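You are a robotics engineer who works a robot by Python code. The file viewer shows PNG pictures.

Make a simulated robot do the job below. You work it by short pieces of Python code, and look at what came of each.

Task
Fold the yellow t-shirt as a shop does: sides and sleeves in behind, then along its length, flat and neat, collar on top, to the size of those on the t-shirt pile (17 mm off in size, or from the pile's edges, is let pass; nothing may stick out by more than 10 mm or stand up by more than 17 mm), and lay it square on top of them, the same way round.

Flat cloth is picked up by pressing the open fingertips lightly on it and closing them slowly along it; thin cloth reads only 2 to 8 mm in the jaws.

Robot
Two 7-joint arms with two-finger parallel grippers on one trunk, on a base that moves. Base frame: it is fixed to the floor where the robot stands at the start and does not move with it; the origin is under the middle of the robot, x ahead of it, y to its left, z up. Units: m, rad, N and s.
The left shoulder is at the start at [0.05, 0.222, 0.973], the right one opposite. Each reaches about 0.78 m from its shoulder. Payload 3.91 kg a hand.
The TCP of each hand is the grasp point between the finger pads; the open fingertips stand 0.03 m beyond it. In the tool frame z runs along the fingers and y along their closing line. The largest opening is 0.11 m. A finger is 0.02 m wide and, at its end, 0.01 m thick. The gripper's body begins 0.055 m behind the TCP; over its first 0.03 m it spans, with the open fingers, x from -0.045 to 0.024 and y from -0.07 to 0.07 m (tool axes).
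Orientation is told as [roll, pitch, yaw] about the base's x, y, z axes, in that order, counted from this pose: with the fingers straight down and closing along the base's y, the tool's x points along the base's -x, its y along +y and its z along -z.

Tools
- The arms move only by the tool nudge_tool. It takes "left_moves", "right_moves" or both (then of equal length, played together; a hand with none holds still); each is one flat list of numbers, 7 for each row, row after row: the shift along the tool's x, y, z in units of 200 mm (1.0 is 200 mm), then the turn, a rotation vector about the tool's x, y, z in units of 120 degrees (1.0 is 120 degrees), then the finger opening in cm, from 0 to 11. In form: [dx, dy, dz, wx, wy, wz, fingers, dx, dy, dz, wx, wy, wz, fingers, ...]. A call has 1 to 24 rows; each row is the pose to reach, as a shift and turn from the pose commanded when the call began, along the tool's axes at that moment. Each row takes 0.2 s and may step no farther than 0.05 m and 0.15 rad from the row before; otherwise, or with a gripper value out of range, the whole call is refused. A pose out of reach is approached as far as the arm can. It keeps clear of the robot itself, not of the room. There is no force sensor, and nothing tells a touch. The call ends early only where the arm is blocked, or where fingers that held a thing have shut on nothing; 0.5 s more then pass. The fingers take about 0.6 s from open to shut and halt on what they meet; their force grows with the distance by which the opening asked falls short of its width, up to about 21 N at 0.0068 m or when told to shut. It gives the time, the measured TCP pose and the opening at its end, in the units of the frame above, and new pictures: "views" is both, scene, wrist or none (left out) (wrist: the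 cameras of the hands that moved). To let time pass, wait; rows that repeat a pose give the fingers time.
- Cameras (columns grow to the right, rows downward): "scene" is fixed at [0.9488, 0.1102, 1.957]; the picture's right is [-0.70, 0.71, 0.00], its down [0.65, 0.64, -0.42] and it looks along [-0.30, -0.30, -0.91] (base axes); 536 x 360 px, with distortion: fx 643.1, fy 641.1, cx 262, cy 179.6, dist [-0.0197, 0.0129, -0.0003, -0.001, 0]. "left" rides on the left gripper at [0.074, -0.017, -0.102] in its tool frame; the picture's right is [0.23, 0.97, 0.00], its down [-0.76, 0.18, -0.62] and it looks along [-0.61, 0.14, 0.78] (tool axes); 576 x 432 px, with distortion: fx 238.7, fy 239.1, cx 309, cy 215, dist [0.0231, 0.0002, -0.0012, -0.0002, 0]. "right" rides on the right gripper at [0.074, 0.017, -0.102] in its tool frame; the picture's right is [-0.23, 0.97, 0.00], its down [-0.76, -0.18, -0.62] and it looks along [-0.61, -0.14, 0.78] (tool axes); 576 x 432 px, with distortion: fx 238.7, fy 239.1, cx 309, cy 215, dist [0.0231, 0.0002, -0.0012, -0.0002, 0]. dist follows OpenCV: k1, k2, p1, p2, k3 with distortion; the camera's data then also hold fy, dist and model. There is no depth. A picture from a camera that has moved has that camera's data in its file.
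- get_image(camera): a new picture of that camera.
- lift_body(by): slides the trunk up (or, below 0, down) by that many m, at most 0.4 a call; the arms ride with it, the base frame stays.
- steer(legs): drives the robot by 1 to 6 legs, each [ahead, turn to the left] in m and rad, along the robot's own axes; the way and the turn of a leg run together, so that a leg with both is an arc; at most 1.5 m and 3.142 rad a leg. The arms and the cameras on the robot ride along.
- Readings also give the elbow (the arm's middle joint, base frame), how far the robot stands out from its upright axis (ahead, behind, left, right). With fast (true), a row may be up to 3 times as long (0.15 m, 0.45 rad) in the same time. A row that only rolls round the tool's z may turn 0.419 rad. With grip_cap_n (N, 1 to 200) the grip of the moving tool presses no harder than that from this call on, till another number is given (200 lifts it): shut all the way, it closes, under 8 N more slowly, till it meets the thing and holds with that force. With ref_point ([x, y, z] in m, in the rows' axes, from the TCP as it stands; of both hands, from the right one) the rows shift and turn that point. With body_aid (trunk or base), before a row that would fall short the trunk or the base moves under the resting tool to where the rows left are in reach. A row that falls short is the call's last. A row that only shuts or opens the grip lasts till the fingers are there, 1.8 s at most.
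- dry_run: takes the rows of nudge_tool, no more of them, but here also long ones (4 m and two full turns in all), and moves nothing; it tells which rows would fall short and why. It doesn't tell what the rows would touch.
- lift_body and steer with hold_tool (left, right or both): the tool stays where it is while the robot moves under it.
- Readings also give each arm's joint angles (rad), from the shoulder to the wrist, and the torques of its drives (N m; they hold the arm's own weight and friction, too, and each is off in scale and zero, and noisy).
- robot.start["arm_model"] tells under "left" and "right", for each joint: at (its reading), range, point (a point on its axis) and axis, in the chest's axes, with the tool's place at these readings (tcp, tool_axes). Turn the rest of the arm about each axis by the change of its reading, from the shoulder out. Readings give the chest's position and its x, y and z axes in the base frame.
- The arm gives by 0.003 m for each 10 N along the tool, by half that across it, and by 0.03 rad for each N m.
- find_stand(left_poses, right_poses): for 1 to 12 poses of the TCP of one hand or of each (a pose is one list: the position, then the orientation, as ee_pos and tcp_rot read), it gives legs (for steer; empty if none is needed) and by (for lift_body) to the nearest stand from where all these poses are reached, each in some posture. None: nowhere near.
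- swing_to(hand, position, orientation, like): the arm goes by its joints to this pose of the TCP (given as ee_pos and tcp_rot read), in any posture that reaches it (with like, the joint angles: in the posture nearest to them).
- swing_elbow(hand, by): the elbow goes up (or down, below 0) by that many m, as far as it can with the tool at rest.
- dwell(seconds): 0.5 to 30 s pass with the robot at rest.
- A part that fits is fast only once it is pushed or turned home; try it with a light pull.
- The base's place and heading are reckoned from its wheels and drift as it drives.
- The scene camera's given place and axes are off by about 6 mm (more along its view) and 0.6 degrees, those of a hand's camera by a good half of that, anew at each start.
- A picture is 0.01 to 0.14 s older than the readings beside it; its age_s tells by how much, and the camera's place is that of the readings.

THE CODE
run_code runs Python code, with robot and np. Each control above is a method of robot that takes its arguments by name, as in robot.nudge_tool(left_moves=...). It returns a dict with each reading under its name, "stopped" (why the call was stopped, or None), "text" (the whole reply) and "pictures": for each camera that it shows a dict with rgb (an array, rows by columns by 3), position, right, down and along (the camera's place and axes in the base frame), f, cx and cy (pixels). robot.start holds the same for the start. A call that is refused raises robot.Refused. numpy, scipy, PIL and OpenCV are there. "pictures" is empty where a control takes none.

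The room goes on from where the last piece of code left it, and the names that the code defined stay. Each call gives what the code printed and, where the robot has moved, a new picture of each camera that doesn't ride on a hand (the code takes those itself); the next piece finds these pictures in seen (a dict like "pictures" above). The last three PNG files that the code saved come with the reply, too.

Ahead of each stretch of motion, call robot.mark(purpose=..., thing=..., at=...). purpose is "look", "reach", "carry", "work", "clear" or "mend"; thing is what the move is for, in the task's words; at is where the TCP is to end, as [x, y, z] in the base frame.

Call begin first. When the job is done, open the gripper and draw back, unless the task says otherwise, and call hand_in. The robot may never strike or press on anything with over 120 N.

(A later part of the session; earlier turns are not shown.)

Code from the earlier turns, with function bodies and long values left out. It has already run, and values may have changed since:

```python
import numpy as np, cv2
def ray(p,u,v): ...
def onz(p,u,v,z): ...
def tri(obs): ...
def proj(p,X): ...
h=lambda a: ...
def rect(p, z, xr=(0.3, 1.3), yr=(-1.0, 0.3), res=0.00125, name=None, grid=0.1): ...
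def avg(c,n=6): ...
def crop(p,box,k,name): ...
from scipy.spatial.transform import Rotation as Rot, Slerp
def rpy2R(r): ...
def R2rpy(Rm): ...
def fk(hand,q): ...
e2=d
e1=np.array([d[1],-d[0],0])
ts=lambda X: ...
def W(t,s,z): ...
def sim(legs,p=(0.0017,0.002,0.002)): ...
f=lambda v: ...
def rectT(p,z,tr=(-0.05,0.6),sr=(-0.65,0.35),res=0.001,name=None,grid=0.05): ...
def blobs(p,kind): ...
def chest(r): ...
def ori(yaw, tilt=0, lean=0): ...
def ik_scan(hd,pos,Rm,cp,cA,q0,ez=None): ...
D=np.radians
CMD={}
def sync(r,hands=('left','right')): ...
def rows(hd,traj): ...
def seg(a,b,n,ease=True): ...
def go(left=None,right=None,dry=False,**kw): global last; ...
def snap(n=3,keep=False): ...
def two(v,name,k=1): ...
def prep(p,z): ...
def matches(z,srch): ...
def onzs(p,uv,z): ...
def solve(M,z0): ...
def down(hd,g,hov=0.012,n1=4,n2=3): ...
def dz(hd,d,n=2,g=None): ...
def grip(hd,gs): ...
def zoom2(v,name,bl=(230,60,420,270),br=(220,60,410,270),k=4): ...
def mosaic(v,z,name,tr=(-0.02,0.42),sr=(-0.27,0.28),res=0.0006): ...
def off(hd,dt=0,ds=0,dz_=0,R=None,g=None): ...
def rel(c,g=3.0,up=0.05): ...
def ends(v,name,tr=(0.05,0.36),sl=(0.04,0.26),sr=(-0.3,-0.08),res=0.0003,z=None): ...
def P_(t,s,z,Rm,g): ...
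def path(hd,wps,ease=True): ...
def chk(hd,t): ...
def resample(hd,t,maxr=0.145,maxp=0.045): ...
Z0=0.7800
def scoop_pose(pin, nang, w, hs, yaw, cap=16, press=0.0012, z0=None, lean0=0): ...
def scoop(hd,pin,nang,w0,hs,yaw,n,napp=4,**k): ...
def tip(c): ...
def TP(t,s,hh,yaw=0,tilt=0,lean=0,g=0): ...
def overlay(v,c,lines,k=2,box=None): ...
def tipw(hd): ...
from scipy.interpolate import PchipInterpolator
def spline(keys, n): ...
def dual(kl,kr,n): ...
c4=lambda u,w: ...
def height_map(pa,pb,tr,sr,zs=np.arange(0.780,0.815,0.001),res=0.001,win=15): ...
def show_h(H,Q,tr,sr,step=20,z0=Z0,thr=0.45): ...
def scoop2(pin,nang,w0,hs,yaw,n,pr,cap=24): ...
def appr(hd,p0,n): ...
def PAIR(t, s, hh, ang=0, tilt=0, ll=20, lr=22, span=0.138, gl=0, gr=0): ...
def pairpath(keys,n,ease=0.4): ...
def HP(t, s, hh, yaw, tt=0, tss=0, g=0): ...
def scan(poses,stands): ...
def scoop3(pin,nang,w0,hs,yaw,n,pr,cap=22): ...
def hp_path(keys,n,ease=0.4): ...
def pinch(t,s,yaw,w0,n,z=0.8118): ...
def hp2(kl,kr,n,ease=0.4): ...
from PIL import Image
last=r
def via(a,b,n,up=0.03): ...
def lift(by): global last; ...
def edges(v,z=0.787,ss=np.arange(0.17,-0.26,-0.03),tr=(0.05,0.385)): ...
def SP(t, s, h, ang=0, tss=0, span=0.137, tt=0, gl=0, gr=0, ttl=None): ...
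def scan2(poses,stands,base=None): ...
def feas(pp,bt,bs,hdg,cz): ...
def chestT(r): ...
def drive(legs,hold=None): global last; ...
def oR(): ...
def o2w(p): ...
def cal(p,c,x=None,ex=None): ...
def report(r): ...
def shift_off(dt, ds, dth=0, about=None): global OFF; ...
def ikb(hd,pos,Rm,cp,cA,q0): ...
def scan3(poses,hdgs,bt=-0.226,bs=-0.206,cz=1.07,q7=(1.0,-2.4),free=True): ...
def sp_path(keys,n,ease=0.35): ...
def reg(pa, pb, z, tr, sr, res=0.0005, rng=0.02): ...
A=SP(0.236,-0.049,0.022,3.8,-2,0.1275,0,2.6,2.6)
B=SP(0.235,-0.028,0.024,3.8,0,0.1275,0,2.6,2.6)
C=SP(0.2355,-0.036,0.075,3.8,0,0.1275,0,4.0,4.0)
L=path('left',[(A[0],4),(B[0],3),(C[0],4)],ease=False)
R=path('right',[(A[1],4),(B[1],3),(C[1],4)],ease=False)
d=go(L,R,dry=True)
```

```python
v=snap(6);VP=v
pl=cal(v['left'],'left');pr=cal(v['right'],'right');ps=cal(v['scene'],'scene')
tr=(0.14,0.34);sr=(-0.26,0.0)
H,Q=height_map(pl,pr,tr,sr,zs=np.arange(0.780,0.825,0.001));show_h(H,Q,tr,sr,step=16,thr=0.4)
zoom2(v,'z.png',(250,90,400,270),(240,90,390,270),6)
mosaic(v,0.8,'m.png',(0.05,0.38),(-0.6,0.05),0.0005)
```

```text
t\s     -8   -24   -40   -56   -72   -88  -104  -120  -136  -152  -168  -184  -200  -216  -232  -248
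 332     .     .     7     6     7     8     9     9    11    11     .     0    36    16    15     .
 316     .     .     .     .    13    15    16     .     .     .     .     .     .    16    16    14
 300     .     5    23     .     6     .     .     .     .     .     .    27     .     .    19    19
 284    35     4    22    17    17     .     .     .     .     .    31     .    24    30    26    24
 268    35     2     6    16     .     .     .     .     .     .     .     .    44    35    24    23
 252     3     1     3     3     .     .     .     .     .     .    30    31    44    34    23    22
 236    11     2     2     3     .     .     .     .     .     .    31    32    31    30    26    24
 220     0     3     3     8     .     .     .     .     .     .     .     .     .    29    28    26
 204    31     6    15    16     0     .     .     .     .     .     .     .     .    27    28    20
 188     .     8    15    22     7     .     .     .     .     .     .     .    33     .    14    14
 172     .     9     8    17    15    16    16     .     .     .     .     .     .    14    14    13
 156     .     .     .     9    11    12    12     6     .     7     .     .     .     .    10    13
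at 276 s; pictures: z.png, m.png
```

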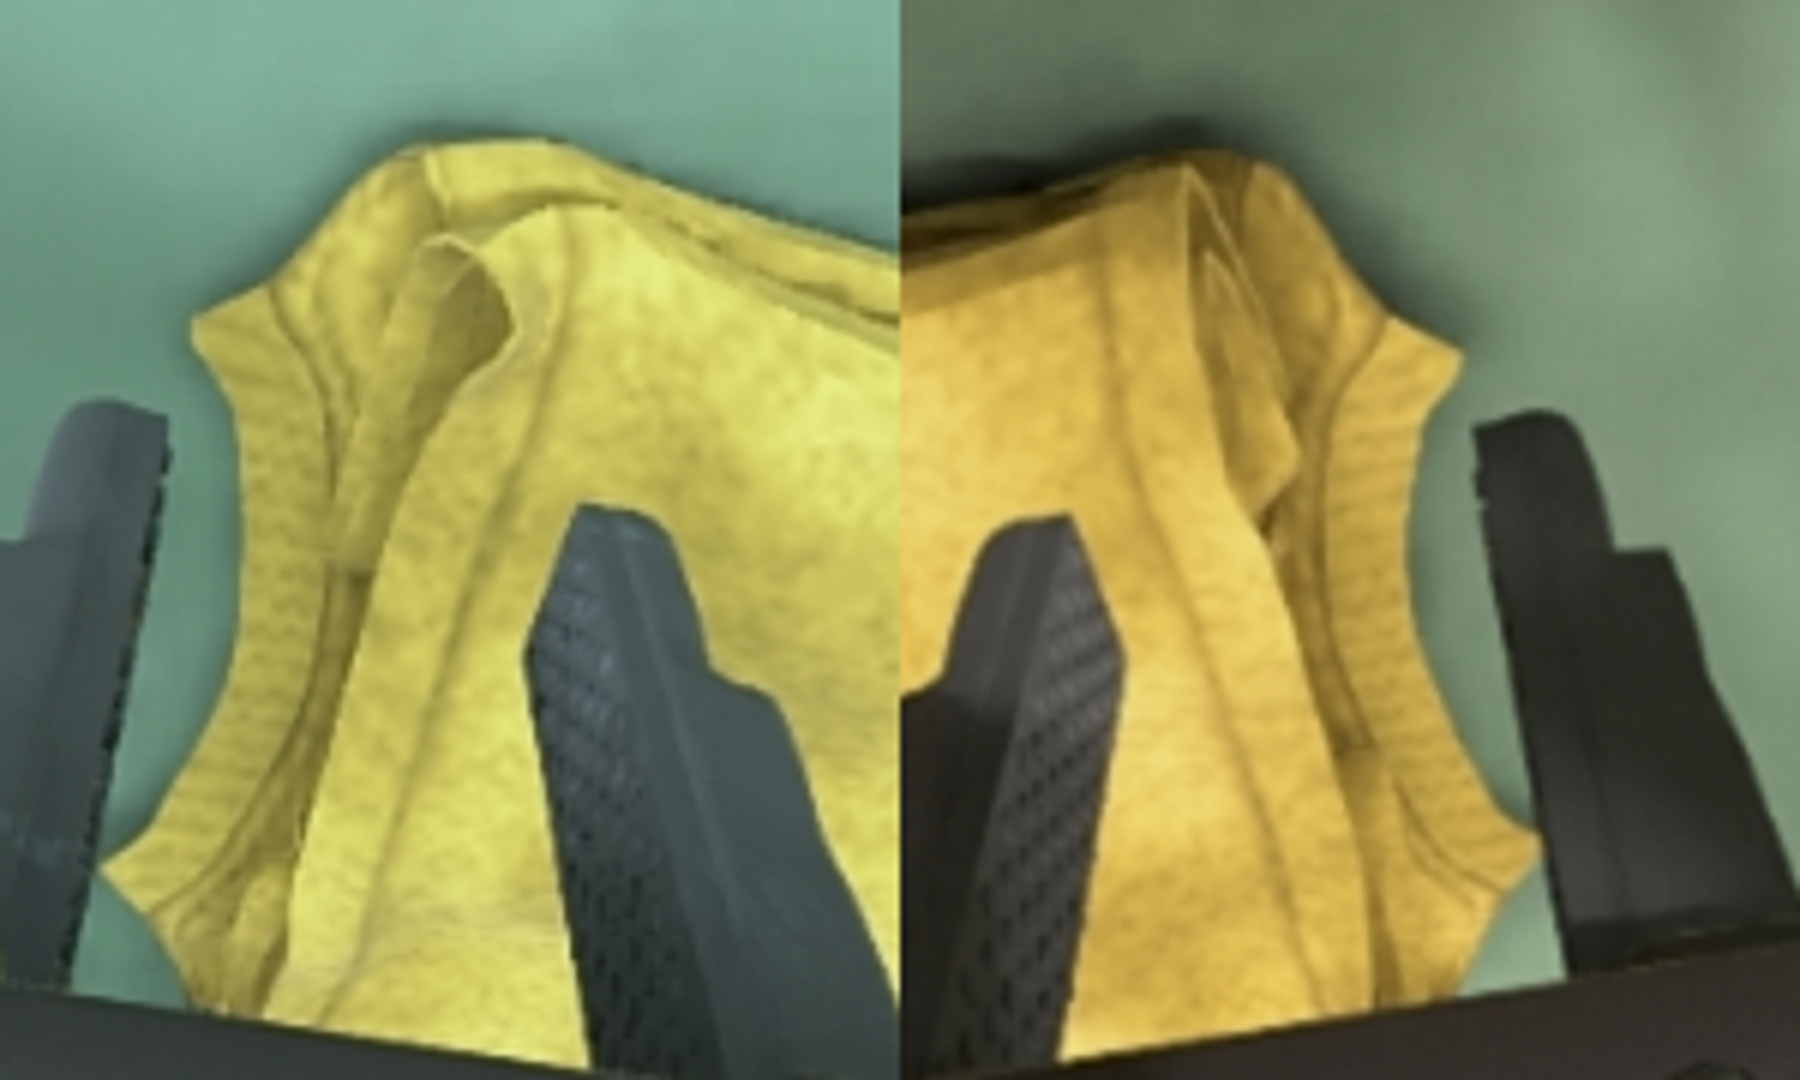

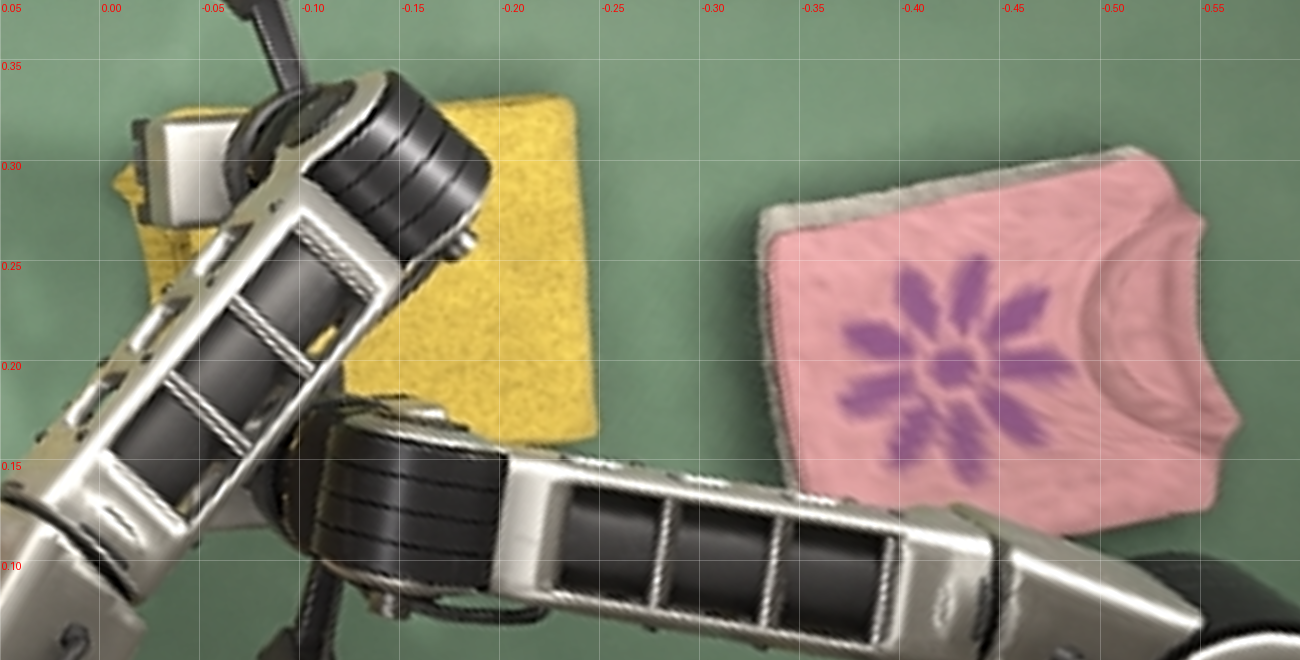

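```python
def scoop4_pose(pin,nang,w,hs,yaw,cap,press):
    n=e1*np.cos(nang)+e2*np.sin(nang)
    th=min(np.arcsin(min(hs/(w+0.006),1)),D(cap))
    Rm=Rot.from_rotvec(np.cross([0,0,-1.],n)*th).as_matrix()@ori(yaw)
    a=n*np.cos(th)+np.array([0,0,np.sin(th)])
    Q=W(pin[0],pin[1],Z0-press+hs)
    return [Q-a*w/2-Rm[:,2]*0.03,Rm,w*100]
def scoop4(pin,nang,w0,w1,hs,yaw,n,press,cap=24):
    ps=[scoop4_pose(pin,nang,w,hs,yaw,cap,press) for w in np.linspace(w0,w1,n+1)]
    return ps[0],ps[1:]+[[ps[-1][0],ps[-1][1],0.0]]
pl0,cll=scoop4((0.3055,-0.062),D(-92),0.058,0.012,0.013,D(178),9,0.0012)
pr0,clr=scoop4((0.169,-0.067),D(-78),0.058,0.012,0.013,D(12),9,0.0012)
def SQ(t,s,h,ang,tl,tr_,span=0.137,yl=0,yr=0,g=0):
    out=[];Rz=Rot.from_euler('z',D(ang)).as_matrix();ax=Rz@e1
    for sg,yaw,tss in ((1,180+yl,tl),(-1,yr,tr_)):
        Rm=Rz@ori(D(yaw),0,D(tss))
        out.append([W(t,s,Z0+h)+ax*sg*span/2-Rm[:,2]*0.03,Rm,g])
    return out
Fp=np.array([0.180,-0.337]);ap=np.array([np.sin(D(11.2)),-np.cos(D(11.2))]);bp=np.array([-ap[1],ap[0]])
fin=Fp+0.174*ap
P={'sc0':[pl0,pr0],'sc1':[cll[-1],clr[-1]],'mid':SQ(0.238,-0.24,0.185,3,-14,12),'hang':SQ(0.18,-0.335,0.235,11,0,0,yr=-5),'fin':SQ(fin[0],fin[1],0.05,11,5,5,yl=4,yr=-10),'rel':SQ(fin[0]+0.007,fin[1]-0.035,0.055,11,0,0,yl=4,yr=-10)}
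H={'sc0':[8,12],'sc1':[8,12,16],'mid':[12,-38],'hang':[-38],'fin':[-35,-38,-42],'rel':[-35,-38,-42]}
scan3(P,H)
```

```text
sc0 8 l [ 1.59  0.36 -1.87  1.1  -1.24  1.22  0.49] e0/0.00 | r [ 1.65 -0.32 -1.94  1.08 -1.37  1.46 -1.85] e0/0.00
sc0 12 l [ 1.57  0.24 -1.85  0.98 -1.22  1.25  0.43] e0/0.00 | r [ 1.66 -0.23 -1.94  1.17 -1.37  1.45 -1.79] e0/0.00
sc1 8 l [ 1.52  0.41 -1.77  1.08 -1.11  1.17  0.38] e0/0.00 | r [ 1.57 -0.4  -1.9   0.95 -1.51  1.7  -1.88] e0/0.00
sc1 12 l [ 1.5   0.28 -1.76  0.96 -1.1   1.21  0.32] e0/0.00 | r [ 1.65 -0.33 -2.01  1.05 -1.37  1.62 -1.82] e0/0.00
sc1 16 l [ 1.49  0.14 -1.74  0.81 -1.09  1.25  0.26] e0/0.00 | r [ 1.67 -0.23 -2.01  1.15 -1.36  1.61 -1.75] e0/0.00
mid 12 l [ 1.83 -0.31 -1.67  0.54 -1.1   1.53  0.7 ] e0/0.00 | r [ 2.01  0.81 -1.71  2.02 -1.17  1.41 -1.79] e0/0.00
mid -38 l [ 2.03  1.21 -1.77  1.83 -1.3   1.52  1.34] e0/0.00 | r [ 1.9  -0.34 -1.56  1.09 -1.09  1.48 -2.42] e0/0.00
hang -38 l [ 2.13  0.74 -1.8   1.64 -1.15  1.7   1.74] e0/0.00 | r [ 2.07 -0.05 -1.58  1.42 -1.07  1.61 -2.43] e0/0.00
fin -35 l [ 1.63 -0.06 -1.91  0.56 -1.27  1.53  1.46] e0/0.00 | r [ 1.73  0.29 -1.88  1.37 -1.28  1.33 -2.76] e0/0.00
fin -38 l [ 1.65  0.06 -1.92  0.72 -1.27  1.5   1.54] e0/0.00 | r [ 1.71  0.21 -1.87  1.3  -1.27  1.34 -2.8 ] e0/0.00
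fin -42 l [ 1.68  0.21 -1.93  0.88 -1.27  1.47  1.62] e0/0.00 | r [ 1.7   0.1  -1.85  1.2  -1.26  1.36 -2.85] e0/0.00
rel -35 l [ 1.58 -0.24 -1.88  0.21 -1.27  1.5   1.31] e1/0.01 | r [ 1.75  0.29 -1.91  1.32 -1.33  1.34 -2.8 ] e0/0.00
rel -38 l [ 1.62 -0.05 -1.89  0.51 -1.27  1.46  1.45] e0/0.00 | r [ 1.74  0.21 -1.9   1.25 -1.32  1.35 -2.84] e0/0.00
rel -42 l [ 1.66  0.13 -1.9   0.73 -1.27  1.43  1.56] e0/0.00 | r [ 1.72  0.1  -1.88  1.14 -1.31  1.37 -2.9 ] e0/0.00
at 276 s; pictures: none, as the robot has not moved
```

```python
robot.mark(purpose='reach',thing='shoulder corners of the folded yellow t-shirt',at=list(map(float,pl0[0])))
r=drive([(0,10)],'both')
hl=[pl0[0]+[0,0,0.028],pl0[1],pl0[2]];hr=[pr0[0]+[0,0,0.028],pr0[1],pr0[2]]
L=seg(CMD['left'],hl,4);R=seg(CMD['right'],hr,4)
d=go(L+[pl0]+cll,R+[pr0]+clr,dry=True)
if 'every row' in d['text']:
    r=go(L,R)
    v=snap(3)
    two(v,'w.png',1.4)
    ends(v,'e.png',tr=(0.12,0.36),sl=(-0.12,0.02),sr=(-0.12,0.02),res=0.0003,z=0.787)
```

```text
left tip [0.2979, -0.0284, 0.8553] err mm [-0.4  3.6  0.3] rot [-0.002  0.     0.004] w 0.04 q [1.733, 0.187, -1.873, 1.065, -1.295, 1.415, 0.684] elb [0.053 0.121 1.114]
right tip [0.1702, -0.0379, 0.8548] err mm [-1.1  2.6 -0.2] rot [-0.    -0.002  0.009] w 0.0403 q [1.745, -0.026, -1.782, 1.368, -1.354, 1.398, -1.644] elb [ 0.151 -0.322  1.12 ]
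stopped None chest [0.3033, -0.2769, 1.0725] clock 278.8
base [-0.226 -0.206  1.073] 12.416676331097644
every row is in reach
left tip [0.3051, -0.0303, 0.8139] err mm [-0.5  3.6  0. ] rot [-0.001  0.002  0.   ] w 0.0579 q [1.597, 0.248, -1.798, 0.995, -1.239, 1.311, 0.442] elb [0.05  0.138 1.075]
right tip [0.1613, -0.037, 0.8135] err mm [-1.3  2.5 -0.4] rot [ 0.004 -0.002  0.009] w 0.0584 q [1.686, -0.204, -1.878, 1.203, -1.384, 1.504, -1.777] elb [ 0.134 -0.273  1.1  ]
stopped None chest [0.3033, -0.277, 1.0725] clock 280.1
at 280 s; pictures: scene, w.png, e.png
```

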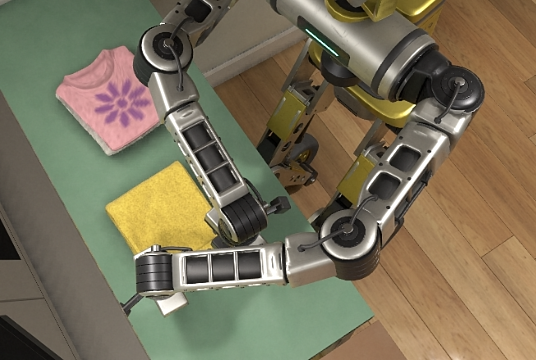

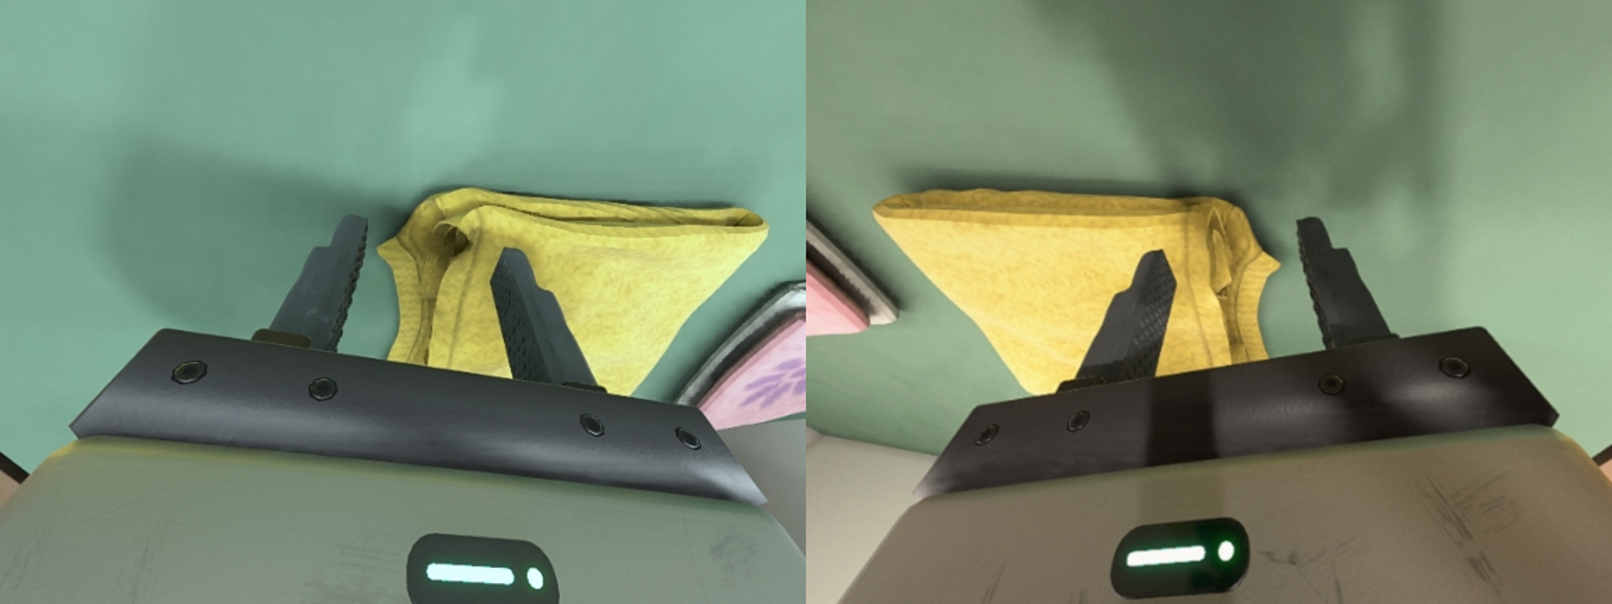

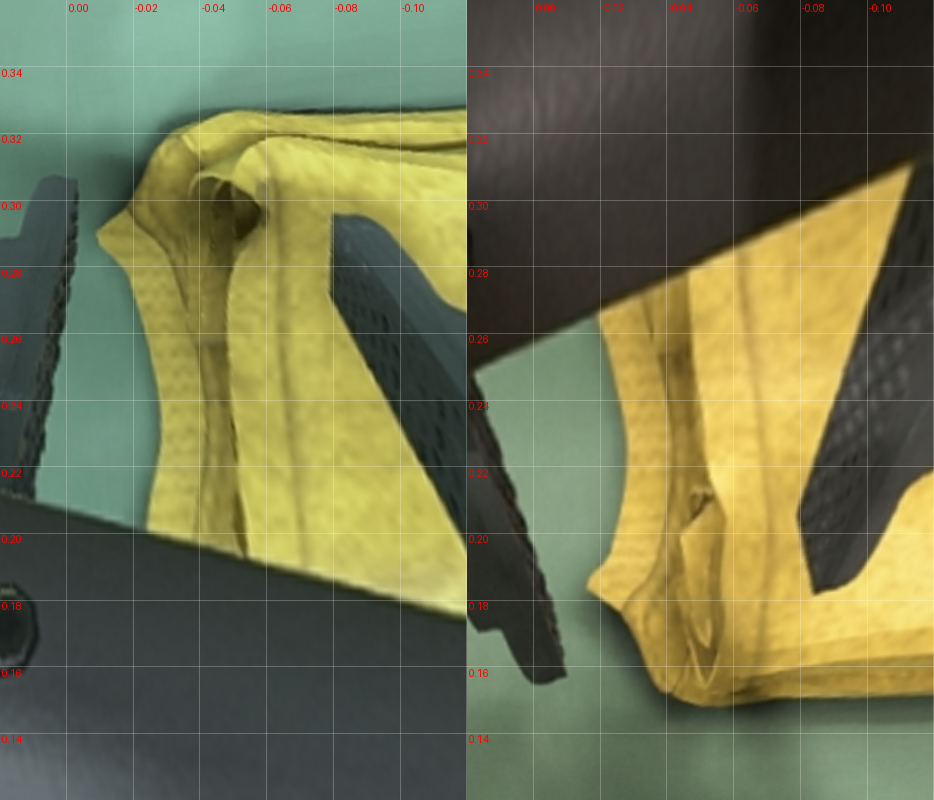

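```python
def fixcmd(kr=0.7):
    for hd in ('left','right'):
        p=o2w(last[hd+'_ee_pos']);Rm=oR()@rpy2R(last[hd+'_tcp_rot'])
        CMD[hd][0]=np.r_[p[:2],CMD[hd][0][2]]
        e=Rot.from_matrix(Rm@CMD[hd][1].T).as_rotvec()
        CMD[hd][1]=Rot.from_rotvec([0,0,e[2]*kr]).as_matrix()@CMD[hd][1]
fixcmd()
L=seg(CMD['left'],pl0,4)+cll;R=seg(CMD['right'],pr0,4)+clr
print(chk('left',L),chk('right',R))
r=go(L,R)
v=snap(3)
two(v,'w.png',1.4)
zoom2(v,'z.png',(220,90,420,270),(200,90,400,270),4)
```

```text
[0.008 0.056] [0.008 0.056]
left tip [0.3058, -0.0577, 0.7918] err mm [-0.1 -1.   2.3] rot [-0.007  0.002  0.002] w 0.0062 q [1.477, 0.265, -1.7, 0.941, -1.145, 1.234, 0.325] elb [0.047 0.142 1.042]
right tip [0.1676, -0.0611, 0.79] err mm [-0.2  0.7  0.5] rot [-0.005  0.     0.   ] w 0.0064 q [1.634, -0.318, -1.984, 1.052, -1.396, 1.641, -1.81] elb [ 0.118 -0.245  1.082]
stopped None chest [0.303, -0.2769, 1.0725] clock 288.2
at 289 s; pictures: scene, w.png, z.png
```

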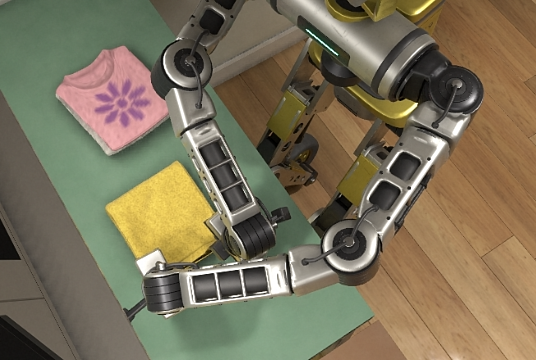

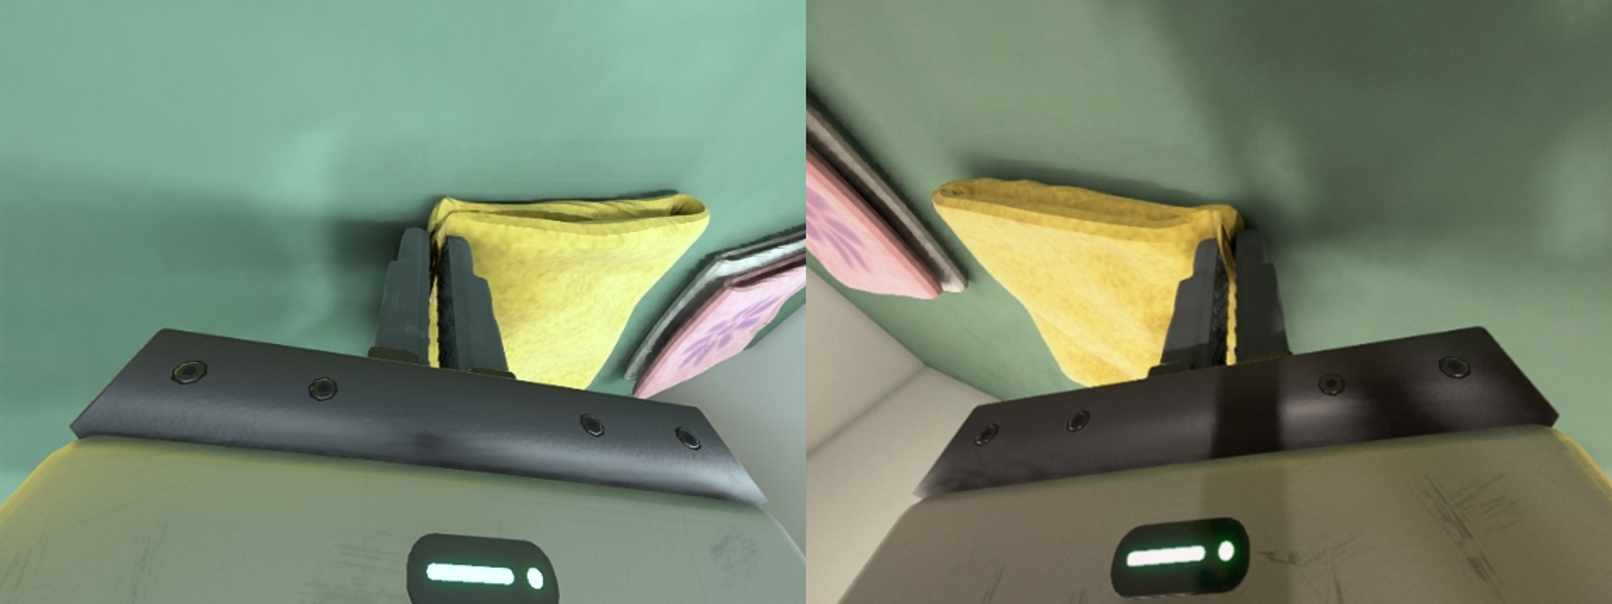

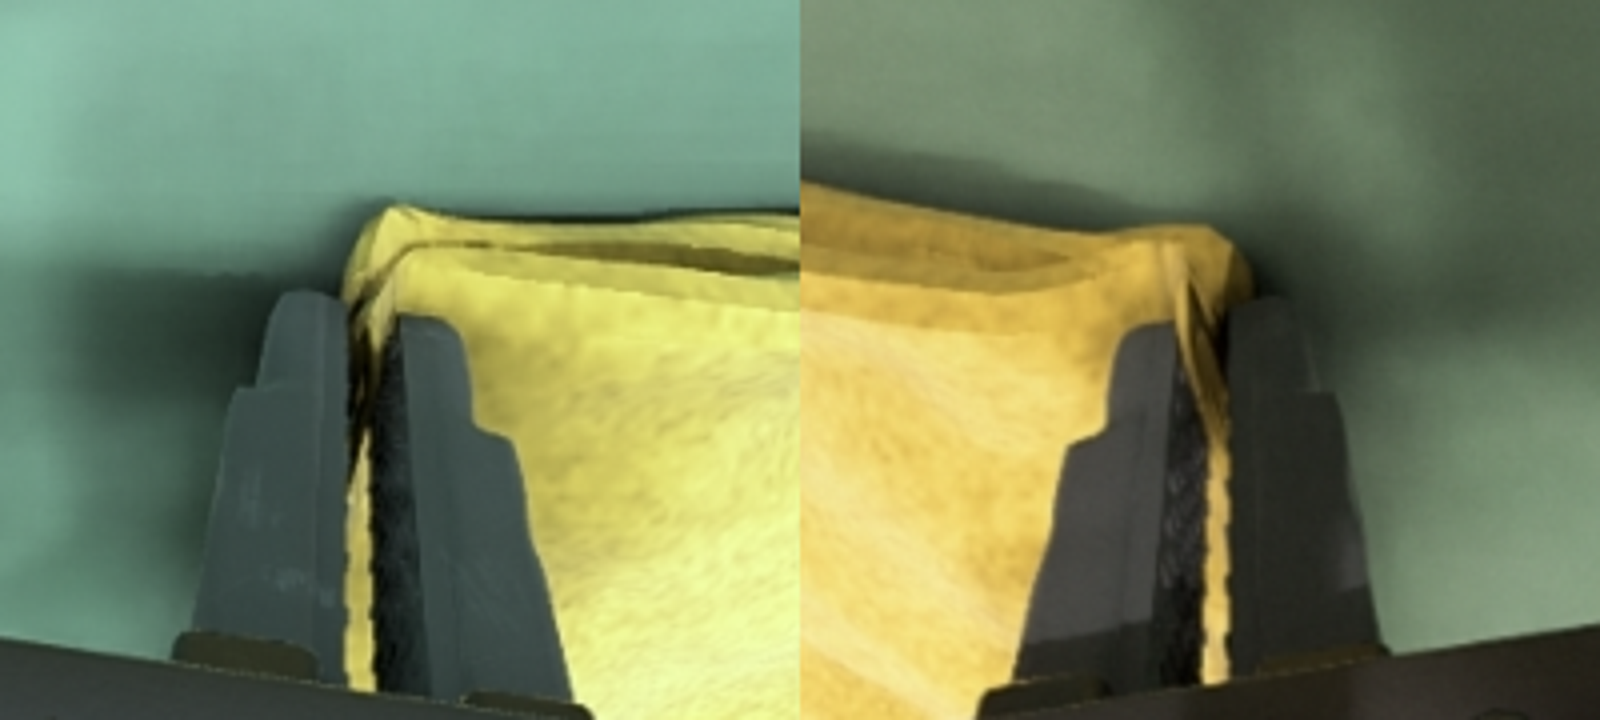

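```python
robot.mark(purpose='carry',thing='folded yellow t-shirt',at=list(map(float,P['fin'][0][0])))
print(tip(CMD['left']),tip(CMD['right']))
def sq_path(keys,n,ease=0.35):
    K=np.array(keys,float);d=np.r_[0,np.cumsum(np.maximum(np.linalg.norm(np.diff(K[:,:3],axis=0),axis=1),1e-3))];d/=d[-1]
    k=np.arange(1,n+1)/n;k=(1-ease)*k+ease*(3*k*k-2*k**3)
    Q=[SQ(*x) for x in PchipInterpolator(d,K)(k)];return [q[0] for q in Q],[q[1] for q in Q]
L=[];R=[]
for k in (0.2,0.5,0.8,1.0):
    dp=np.array([0,0,0.05*k])-e2*0.007*k*k
    L.append([CMD['left'][0]+dp,CMD['left'][1],0]);R.append([CMD['right'][0]+dp,CMD['right'][1],0])
r=go(L,R)
v=snap(3)
two(v,'w.png',1.4)
zoom2(v,'z.png',(220,90,420,270),(200,90,400,270),4)
```

```text
[ 0.306 -0.057  0.789] [ 0.168 -0.062  0.789]
left tip [0.3059, -0.0642, 0.8398] err mm [ 0.1 -0.6  0.4] rot [-0.002  0.003  0.002] w 0.0054 q [1.56, 0.272, -1.676, 0.986, -1.129, 1.3, 0.389] elb [0.048 0.144 1.067]
right tip [0.1683, -0.0682, 0.8391] err mm [ 0.4  0.4 -0.3] rot [-0.002 -0.002  0.002] w 0.0051 q [1.735, -0.264, -1.915, 1.14, -1.351, 1.705, -1.798] elb [ 0.124 -0.259  1.112]
stopped None chest [0.3034, -0.2769, 1.0725] clock 290.1
at 291 s; pictures: scene, w.png, z.png
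```

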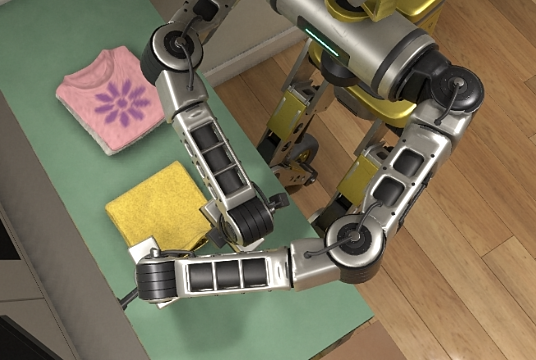

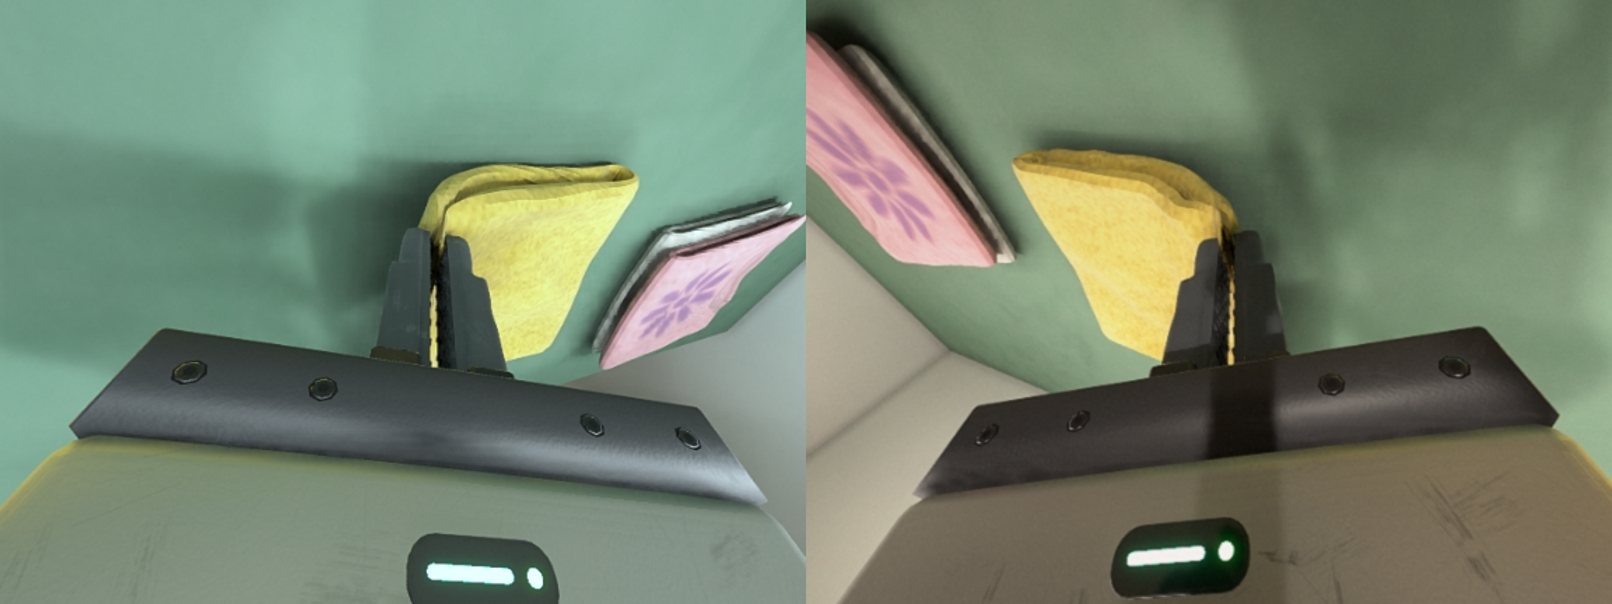

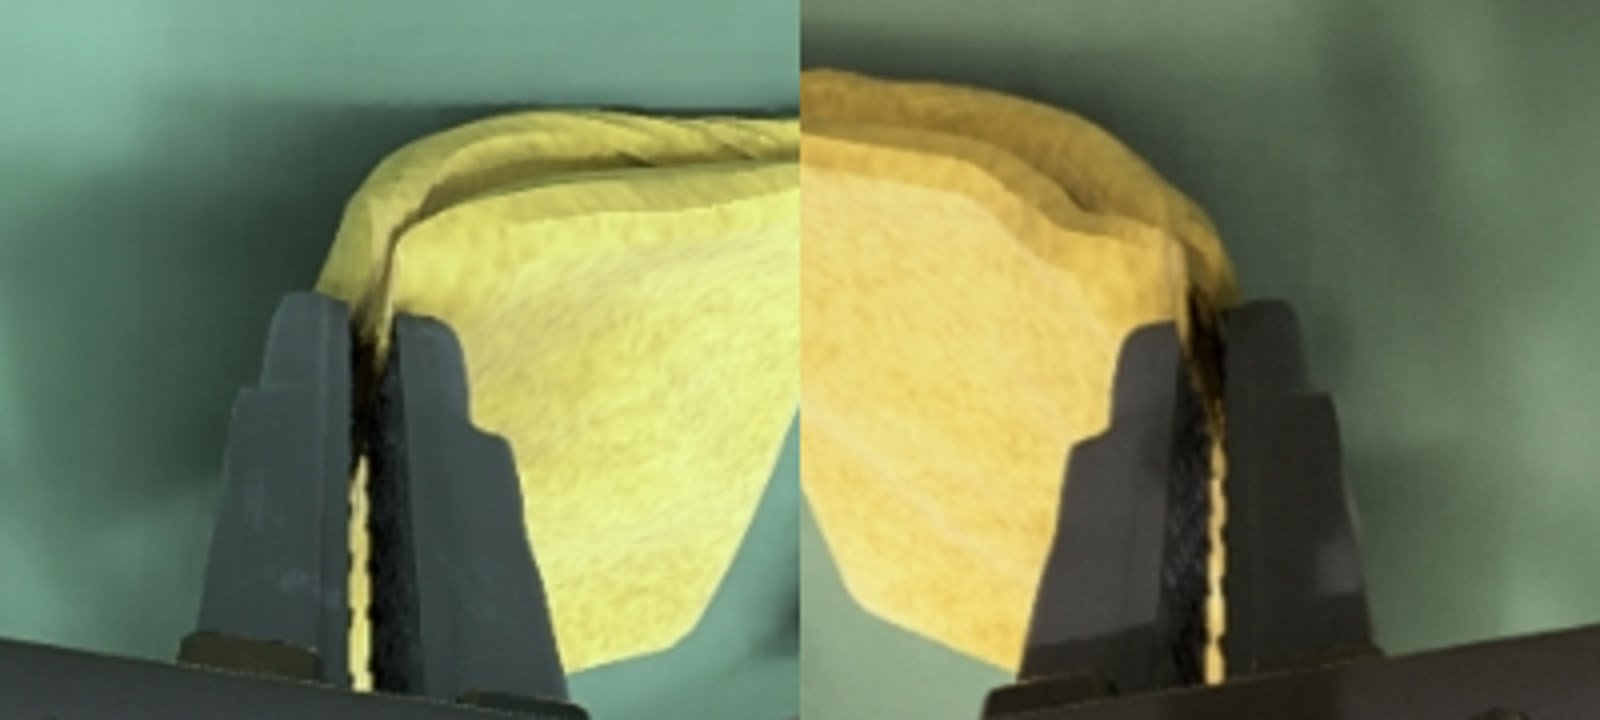

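```python
keys=[(0.2371,-0.066,0.059,2,-24,-24,0.1375,-4,10),(0.2385,-0.10,0.112,2,-22,-16,0.1375,-3,8),(0.24,-0.15,0.157,2.3,-19,-6,0.1375,-2,5),(0.241,-0.2,0.183,2.6,-16,4,0.1375,-1,2),(0.238,-0.24,0.2,3,-14,12,0.1375,0,0)]
L,R=sq_path(keys,14)
print(chk('left',L),chk('right',R))
d=go(L,R,dry=True)
crop(v['scene'],(90,140,300,330),5,'s0.png')
if 'every row' in d['text']:
    r=go(L,R)
    v=snap(3)
    two(v,'w.png',1.4)
    crop(v['scene'],(40,60,250,250),5,'s.png')
```

```text
[0.02  0.029] [0.021 0.074]
every row is in reach
left tip [0.307, -0.2359, 0.9808] err mm [0.5 0.5 0.8] rot [-0.006  0.001  0.002] w 0.0054 q [1.843, -0.351, -1.644, 0.449, -1.11, 1.576, 0.663] elb [ 0.058 -0.039  1.144]
right tip [0.1695, -0.2433, 0.9789] err mm [ 0.3  0.3 -1. ] rot [-0.001  0.     0.006] w 0.0051 q [1.962, 0.82, -1.602, 2.011, -1.178, 1.484, -1.775] elb [ 0.112 -0.568  1.154]
stopped None chest [0.3034, -0.2767, 1.0719] clock 294.0
at 296 s; pictures: scene, s0.png, w.png, s.png
```

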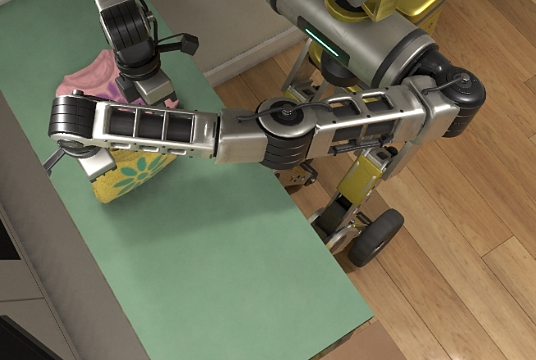

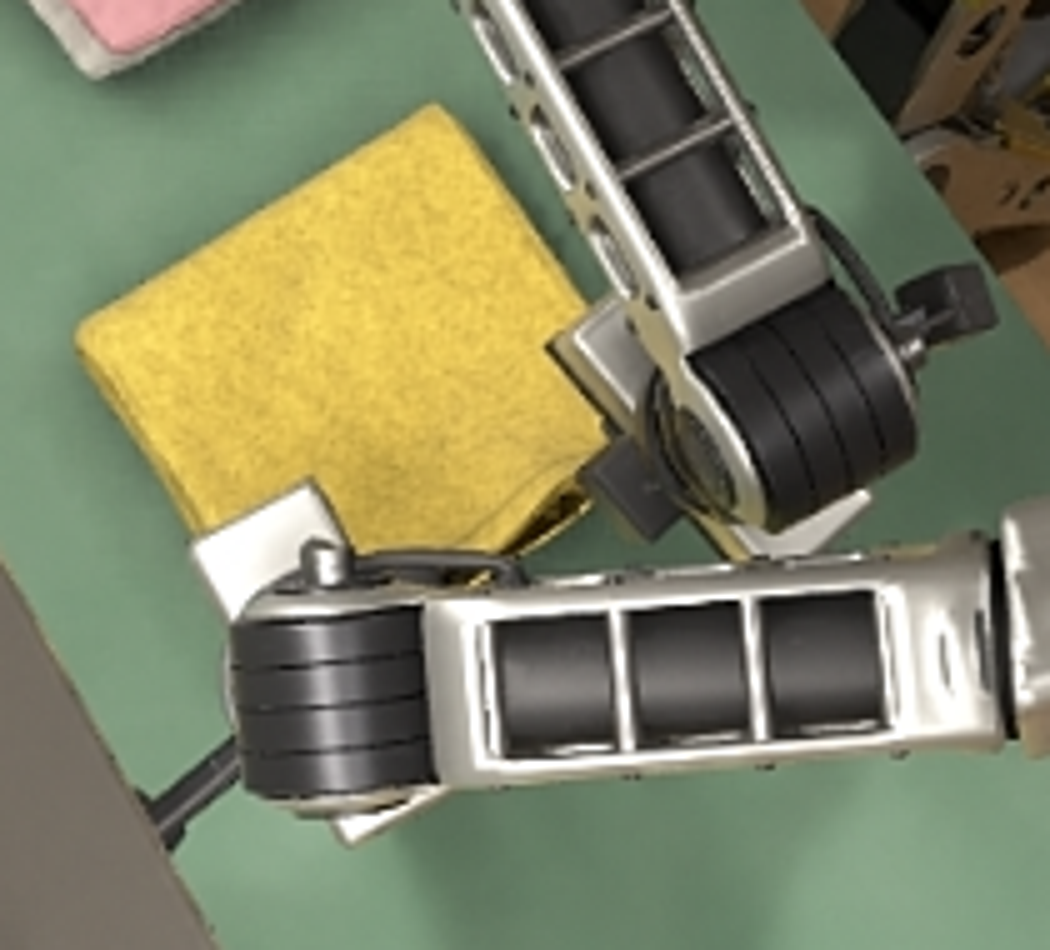

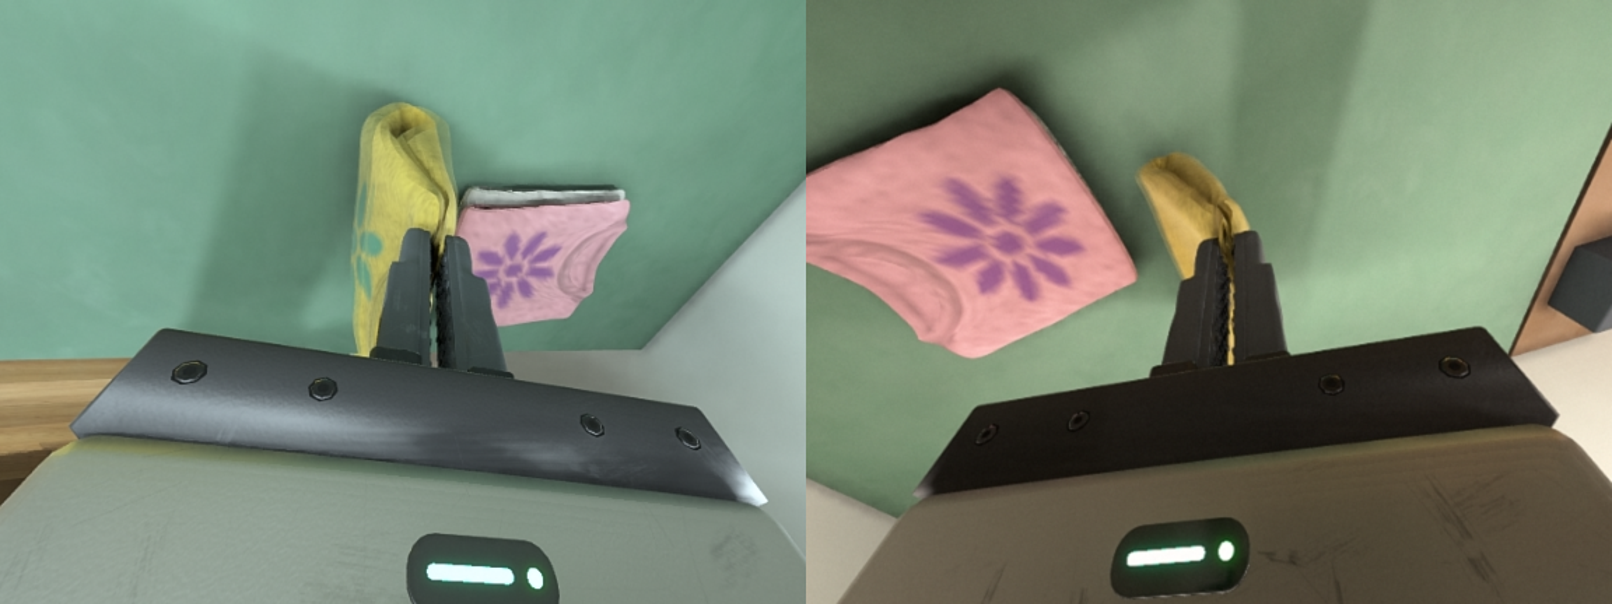

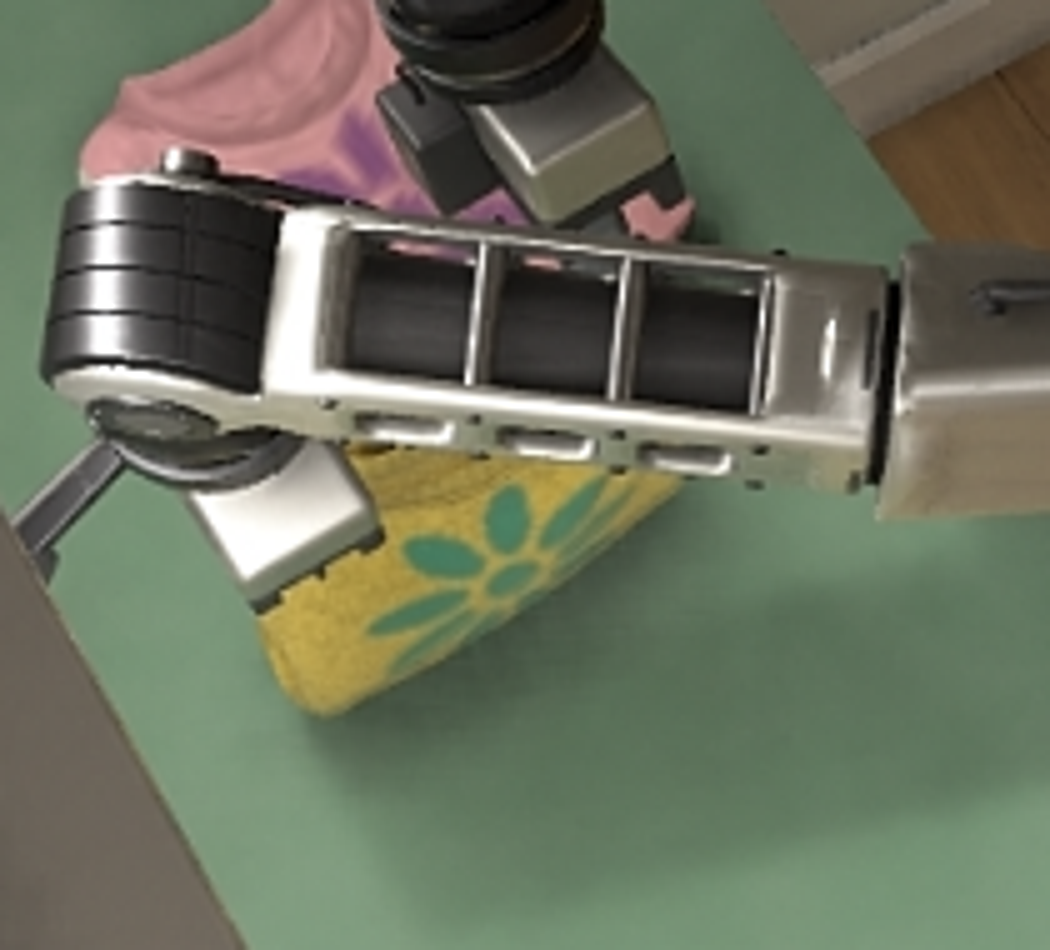

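```python
r=drive([(0,-50.3)],'both')
v=snap(3)
two(v,'w.png',1.4)
crop(v['scene'],(40,40,250,230),5,'s.png')
pl=cal(v['left'],'left');pr=cal(v['right'],'right');ps=cal(v['scene'],'scene')
PILE=cal(VP['scene'],'scene')
ims=[np.array(rectT(p,0.812,(0.07,0.33),(-0.58,-0.31),0.0005,grid=0.02)) for p in (pl,PILE,pr)]
Image.fromarray(np.hstack(ims)).save('e.png')
print(reg(pl,PILE,0.812,(0.15,0.25),(-0.48,-0.38)),reg(pr,PILE,0.812,(0.15,0.25),(-0.48,-0.37)))
```

```text
left tip [0.3071, -0.2413, 0.9808] err mm [-0.5 -4.8  0.8] rot [-0.003  0.003 -0.01 ] w 0.0054 q [2.103, 1.19, -1.82, 1.806, -1.264, 1.524, 1.333] elb [0.208 0.078 1.134]
right tip [0.1698, -0.2471, 0.9787] err mm [-0.4 -3.3 -1.2] rot [-0.006 -0.001 -0.008] w 0.0051 q [1.876, -0.351, -1.491, 1.068, -1.157, 1.546, -2.403] elb [-0.047 -0.477  1.156]
stopped None chest [0.3034, -0.2768, 1.0729] clock 304.1
base [-0.226 -0.206  1.073] -38.45802026517925
(np.float64(0.0), np.float64(0.0005), 0.71) (np.float64(-0.002), np.float64(0.0), 0.96)
at 304 s; pictures: scene, w.png, s.png, e.png
```

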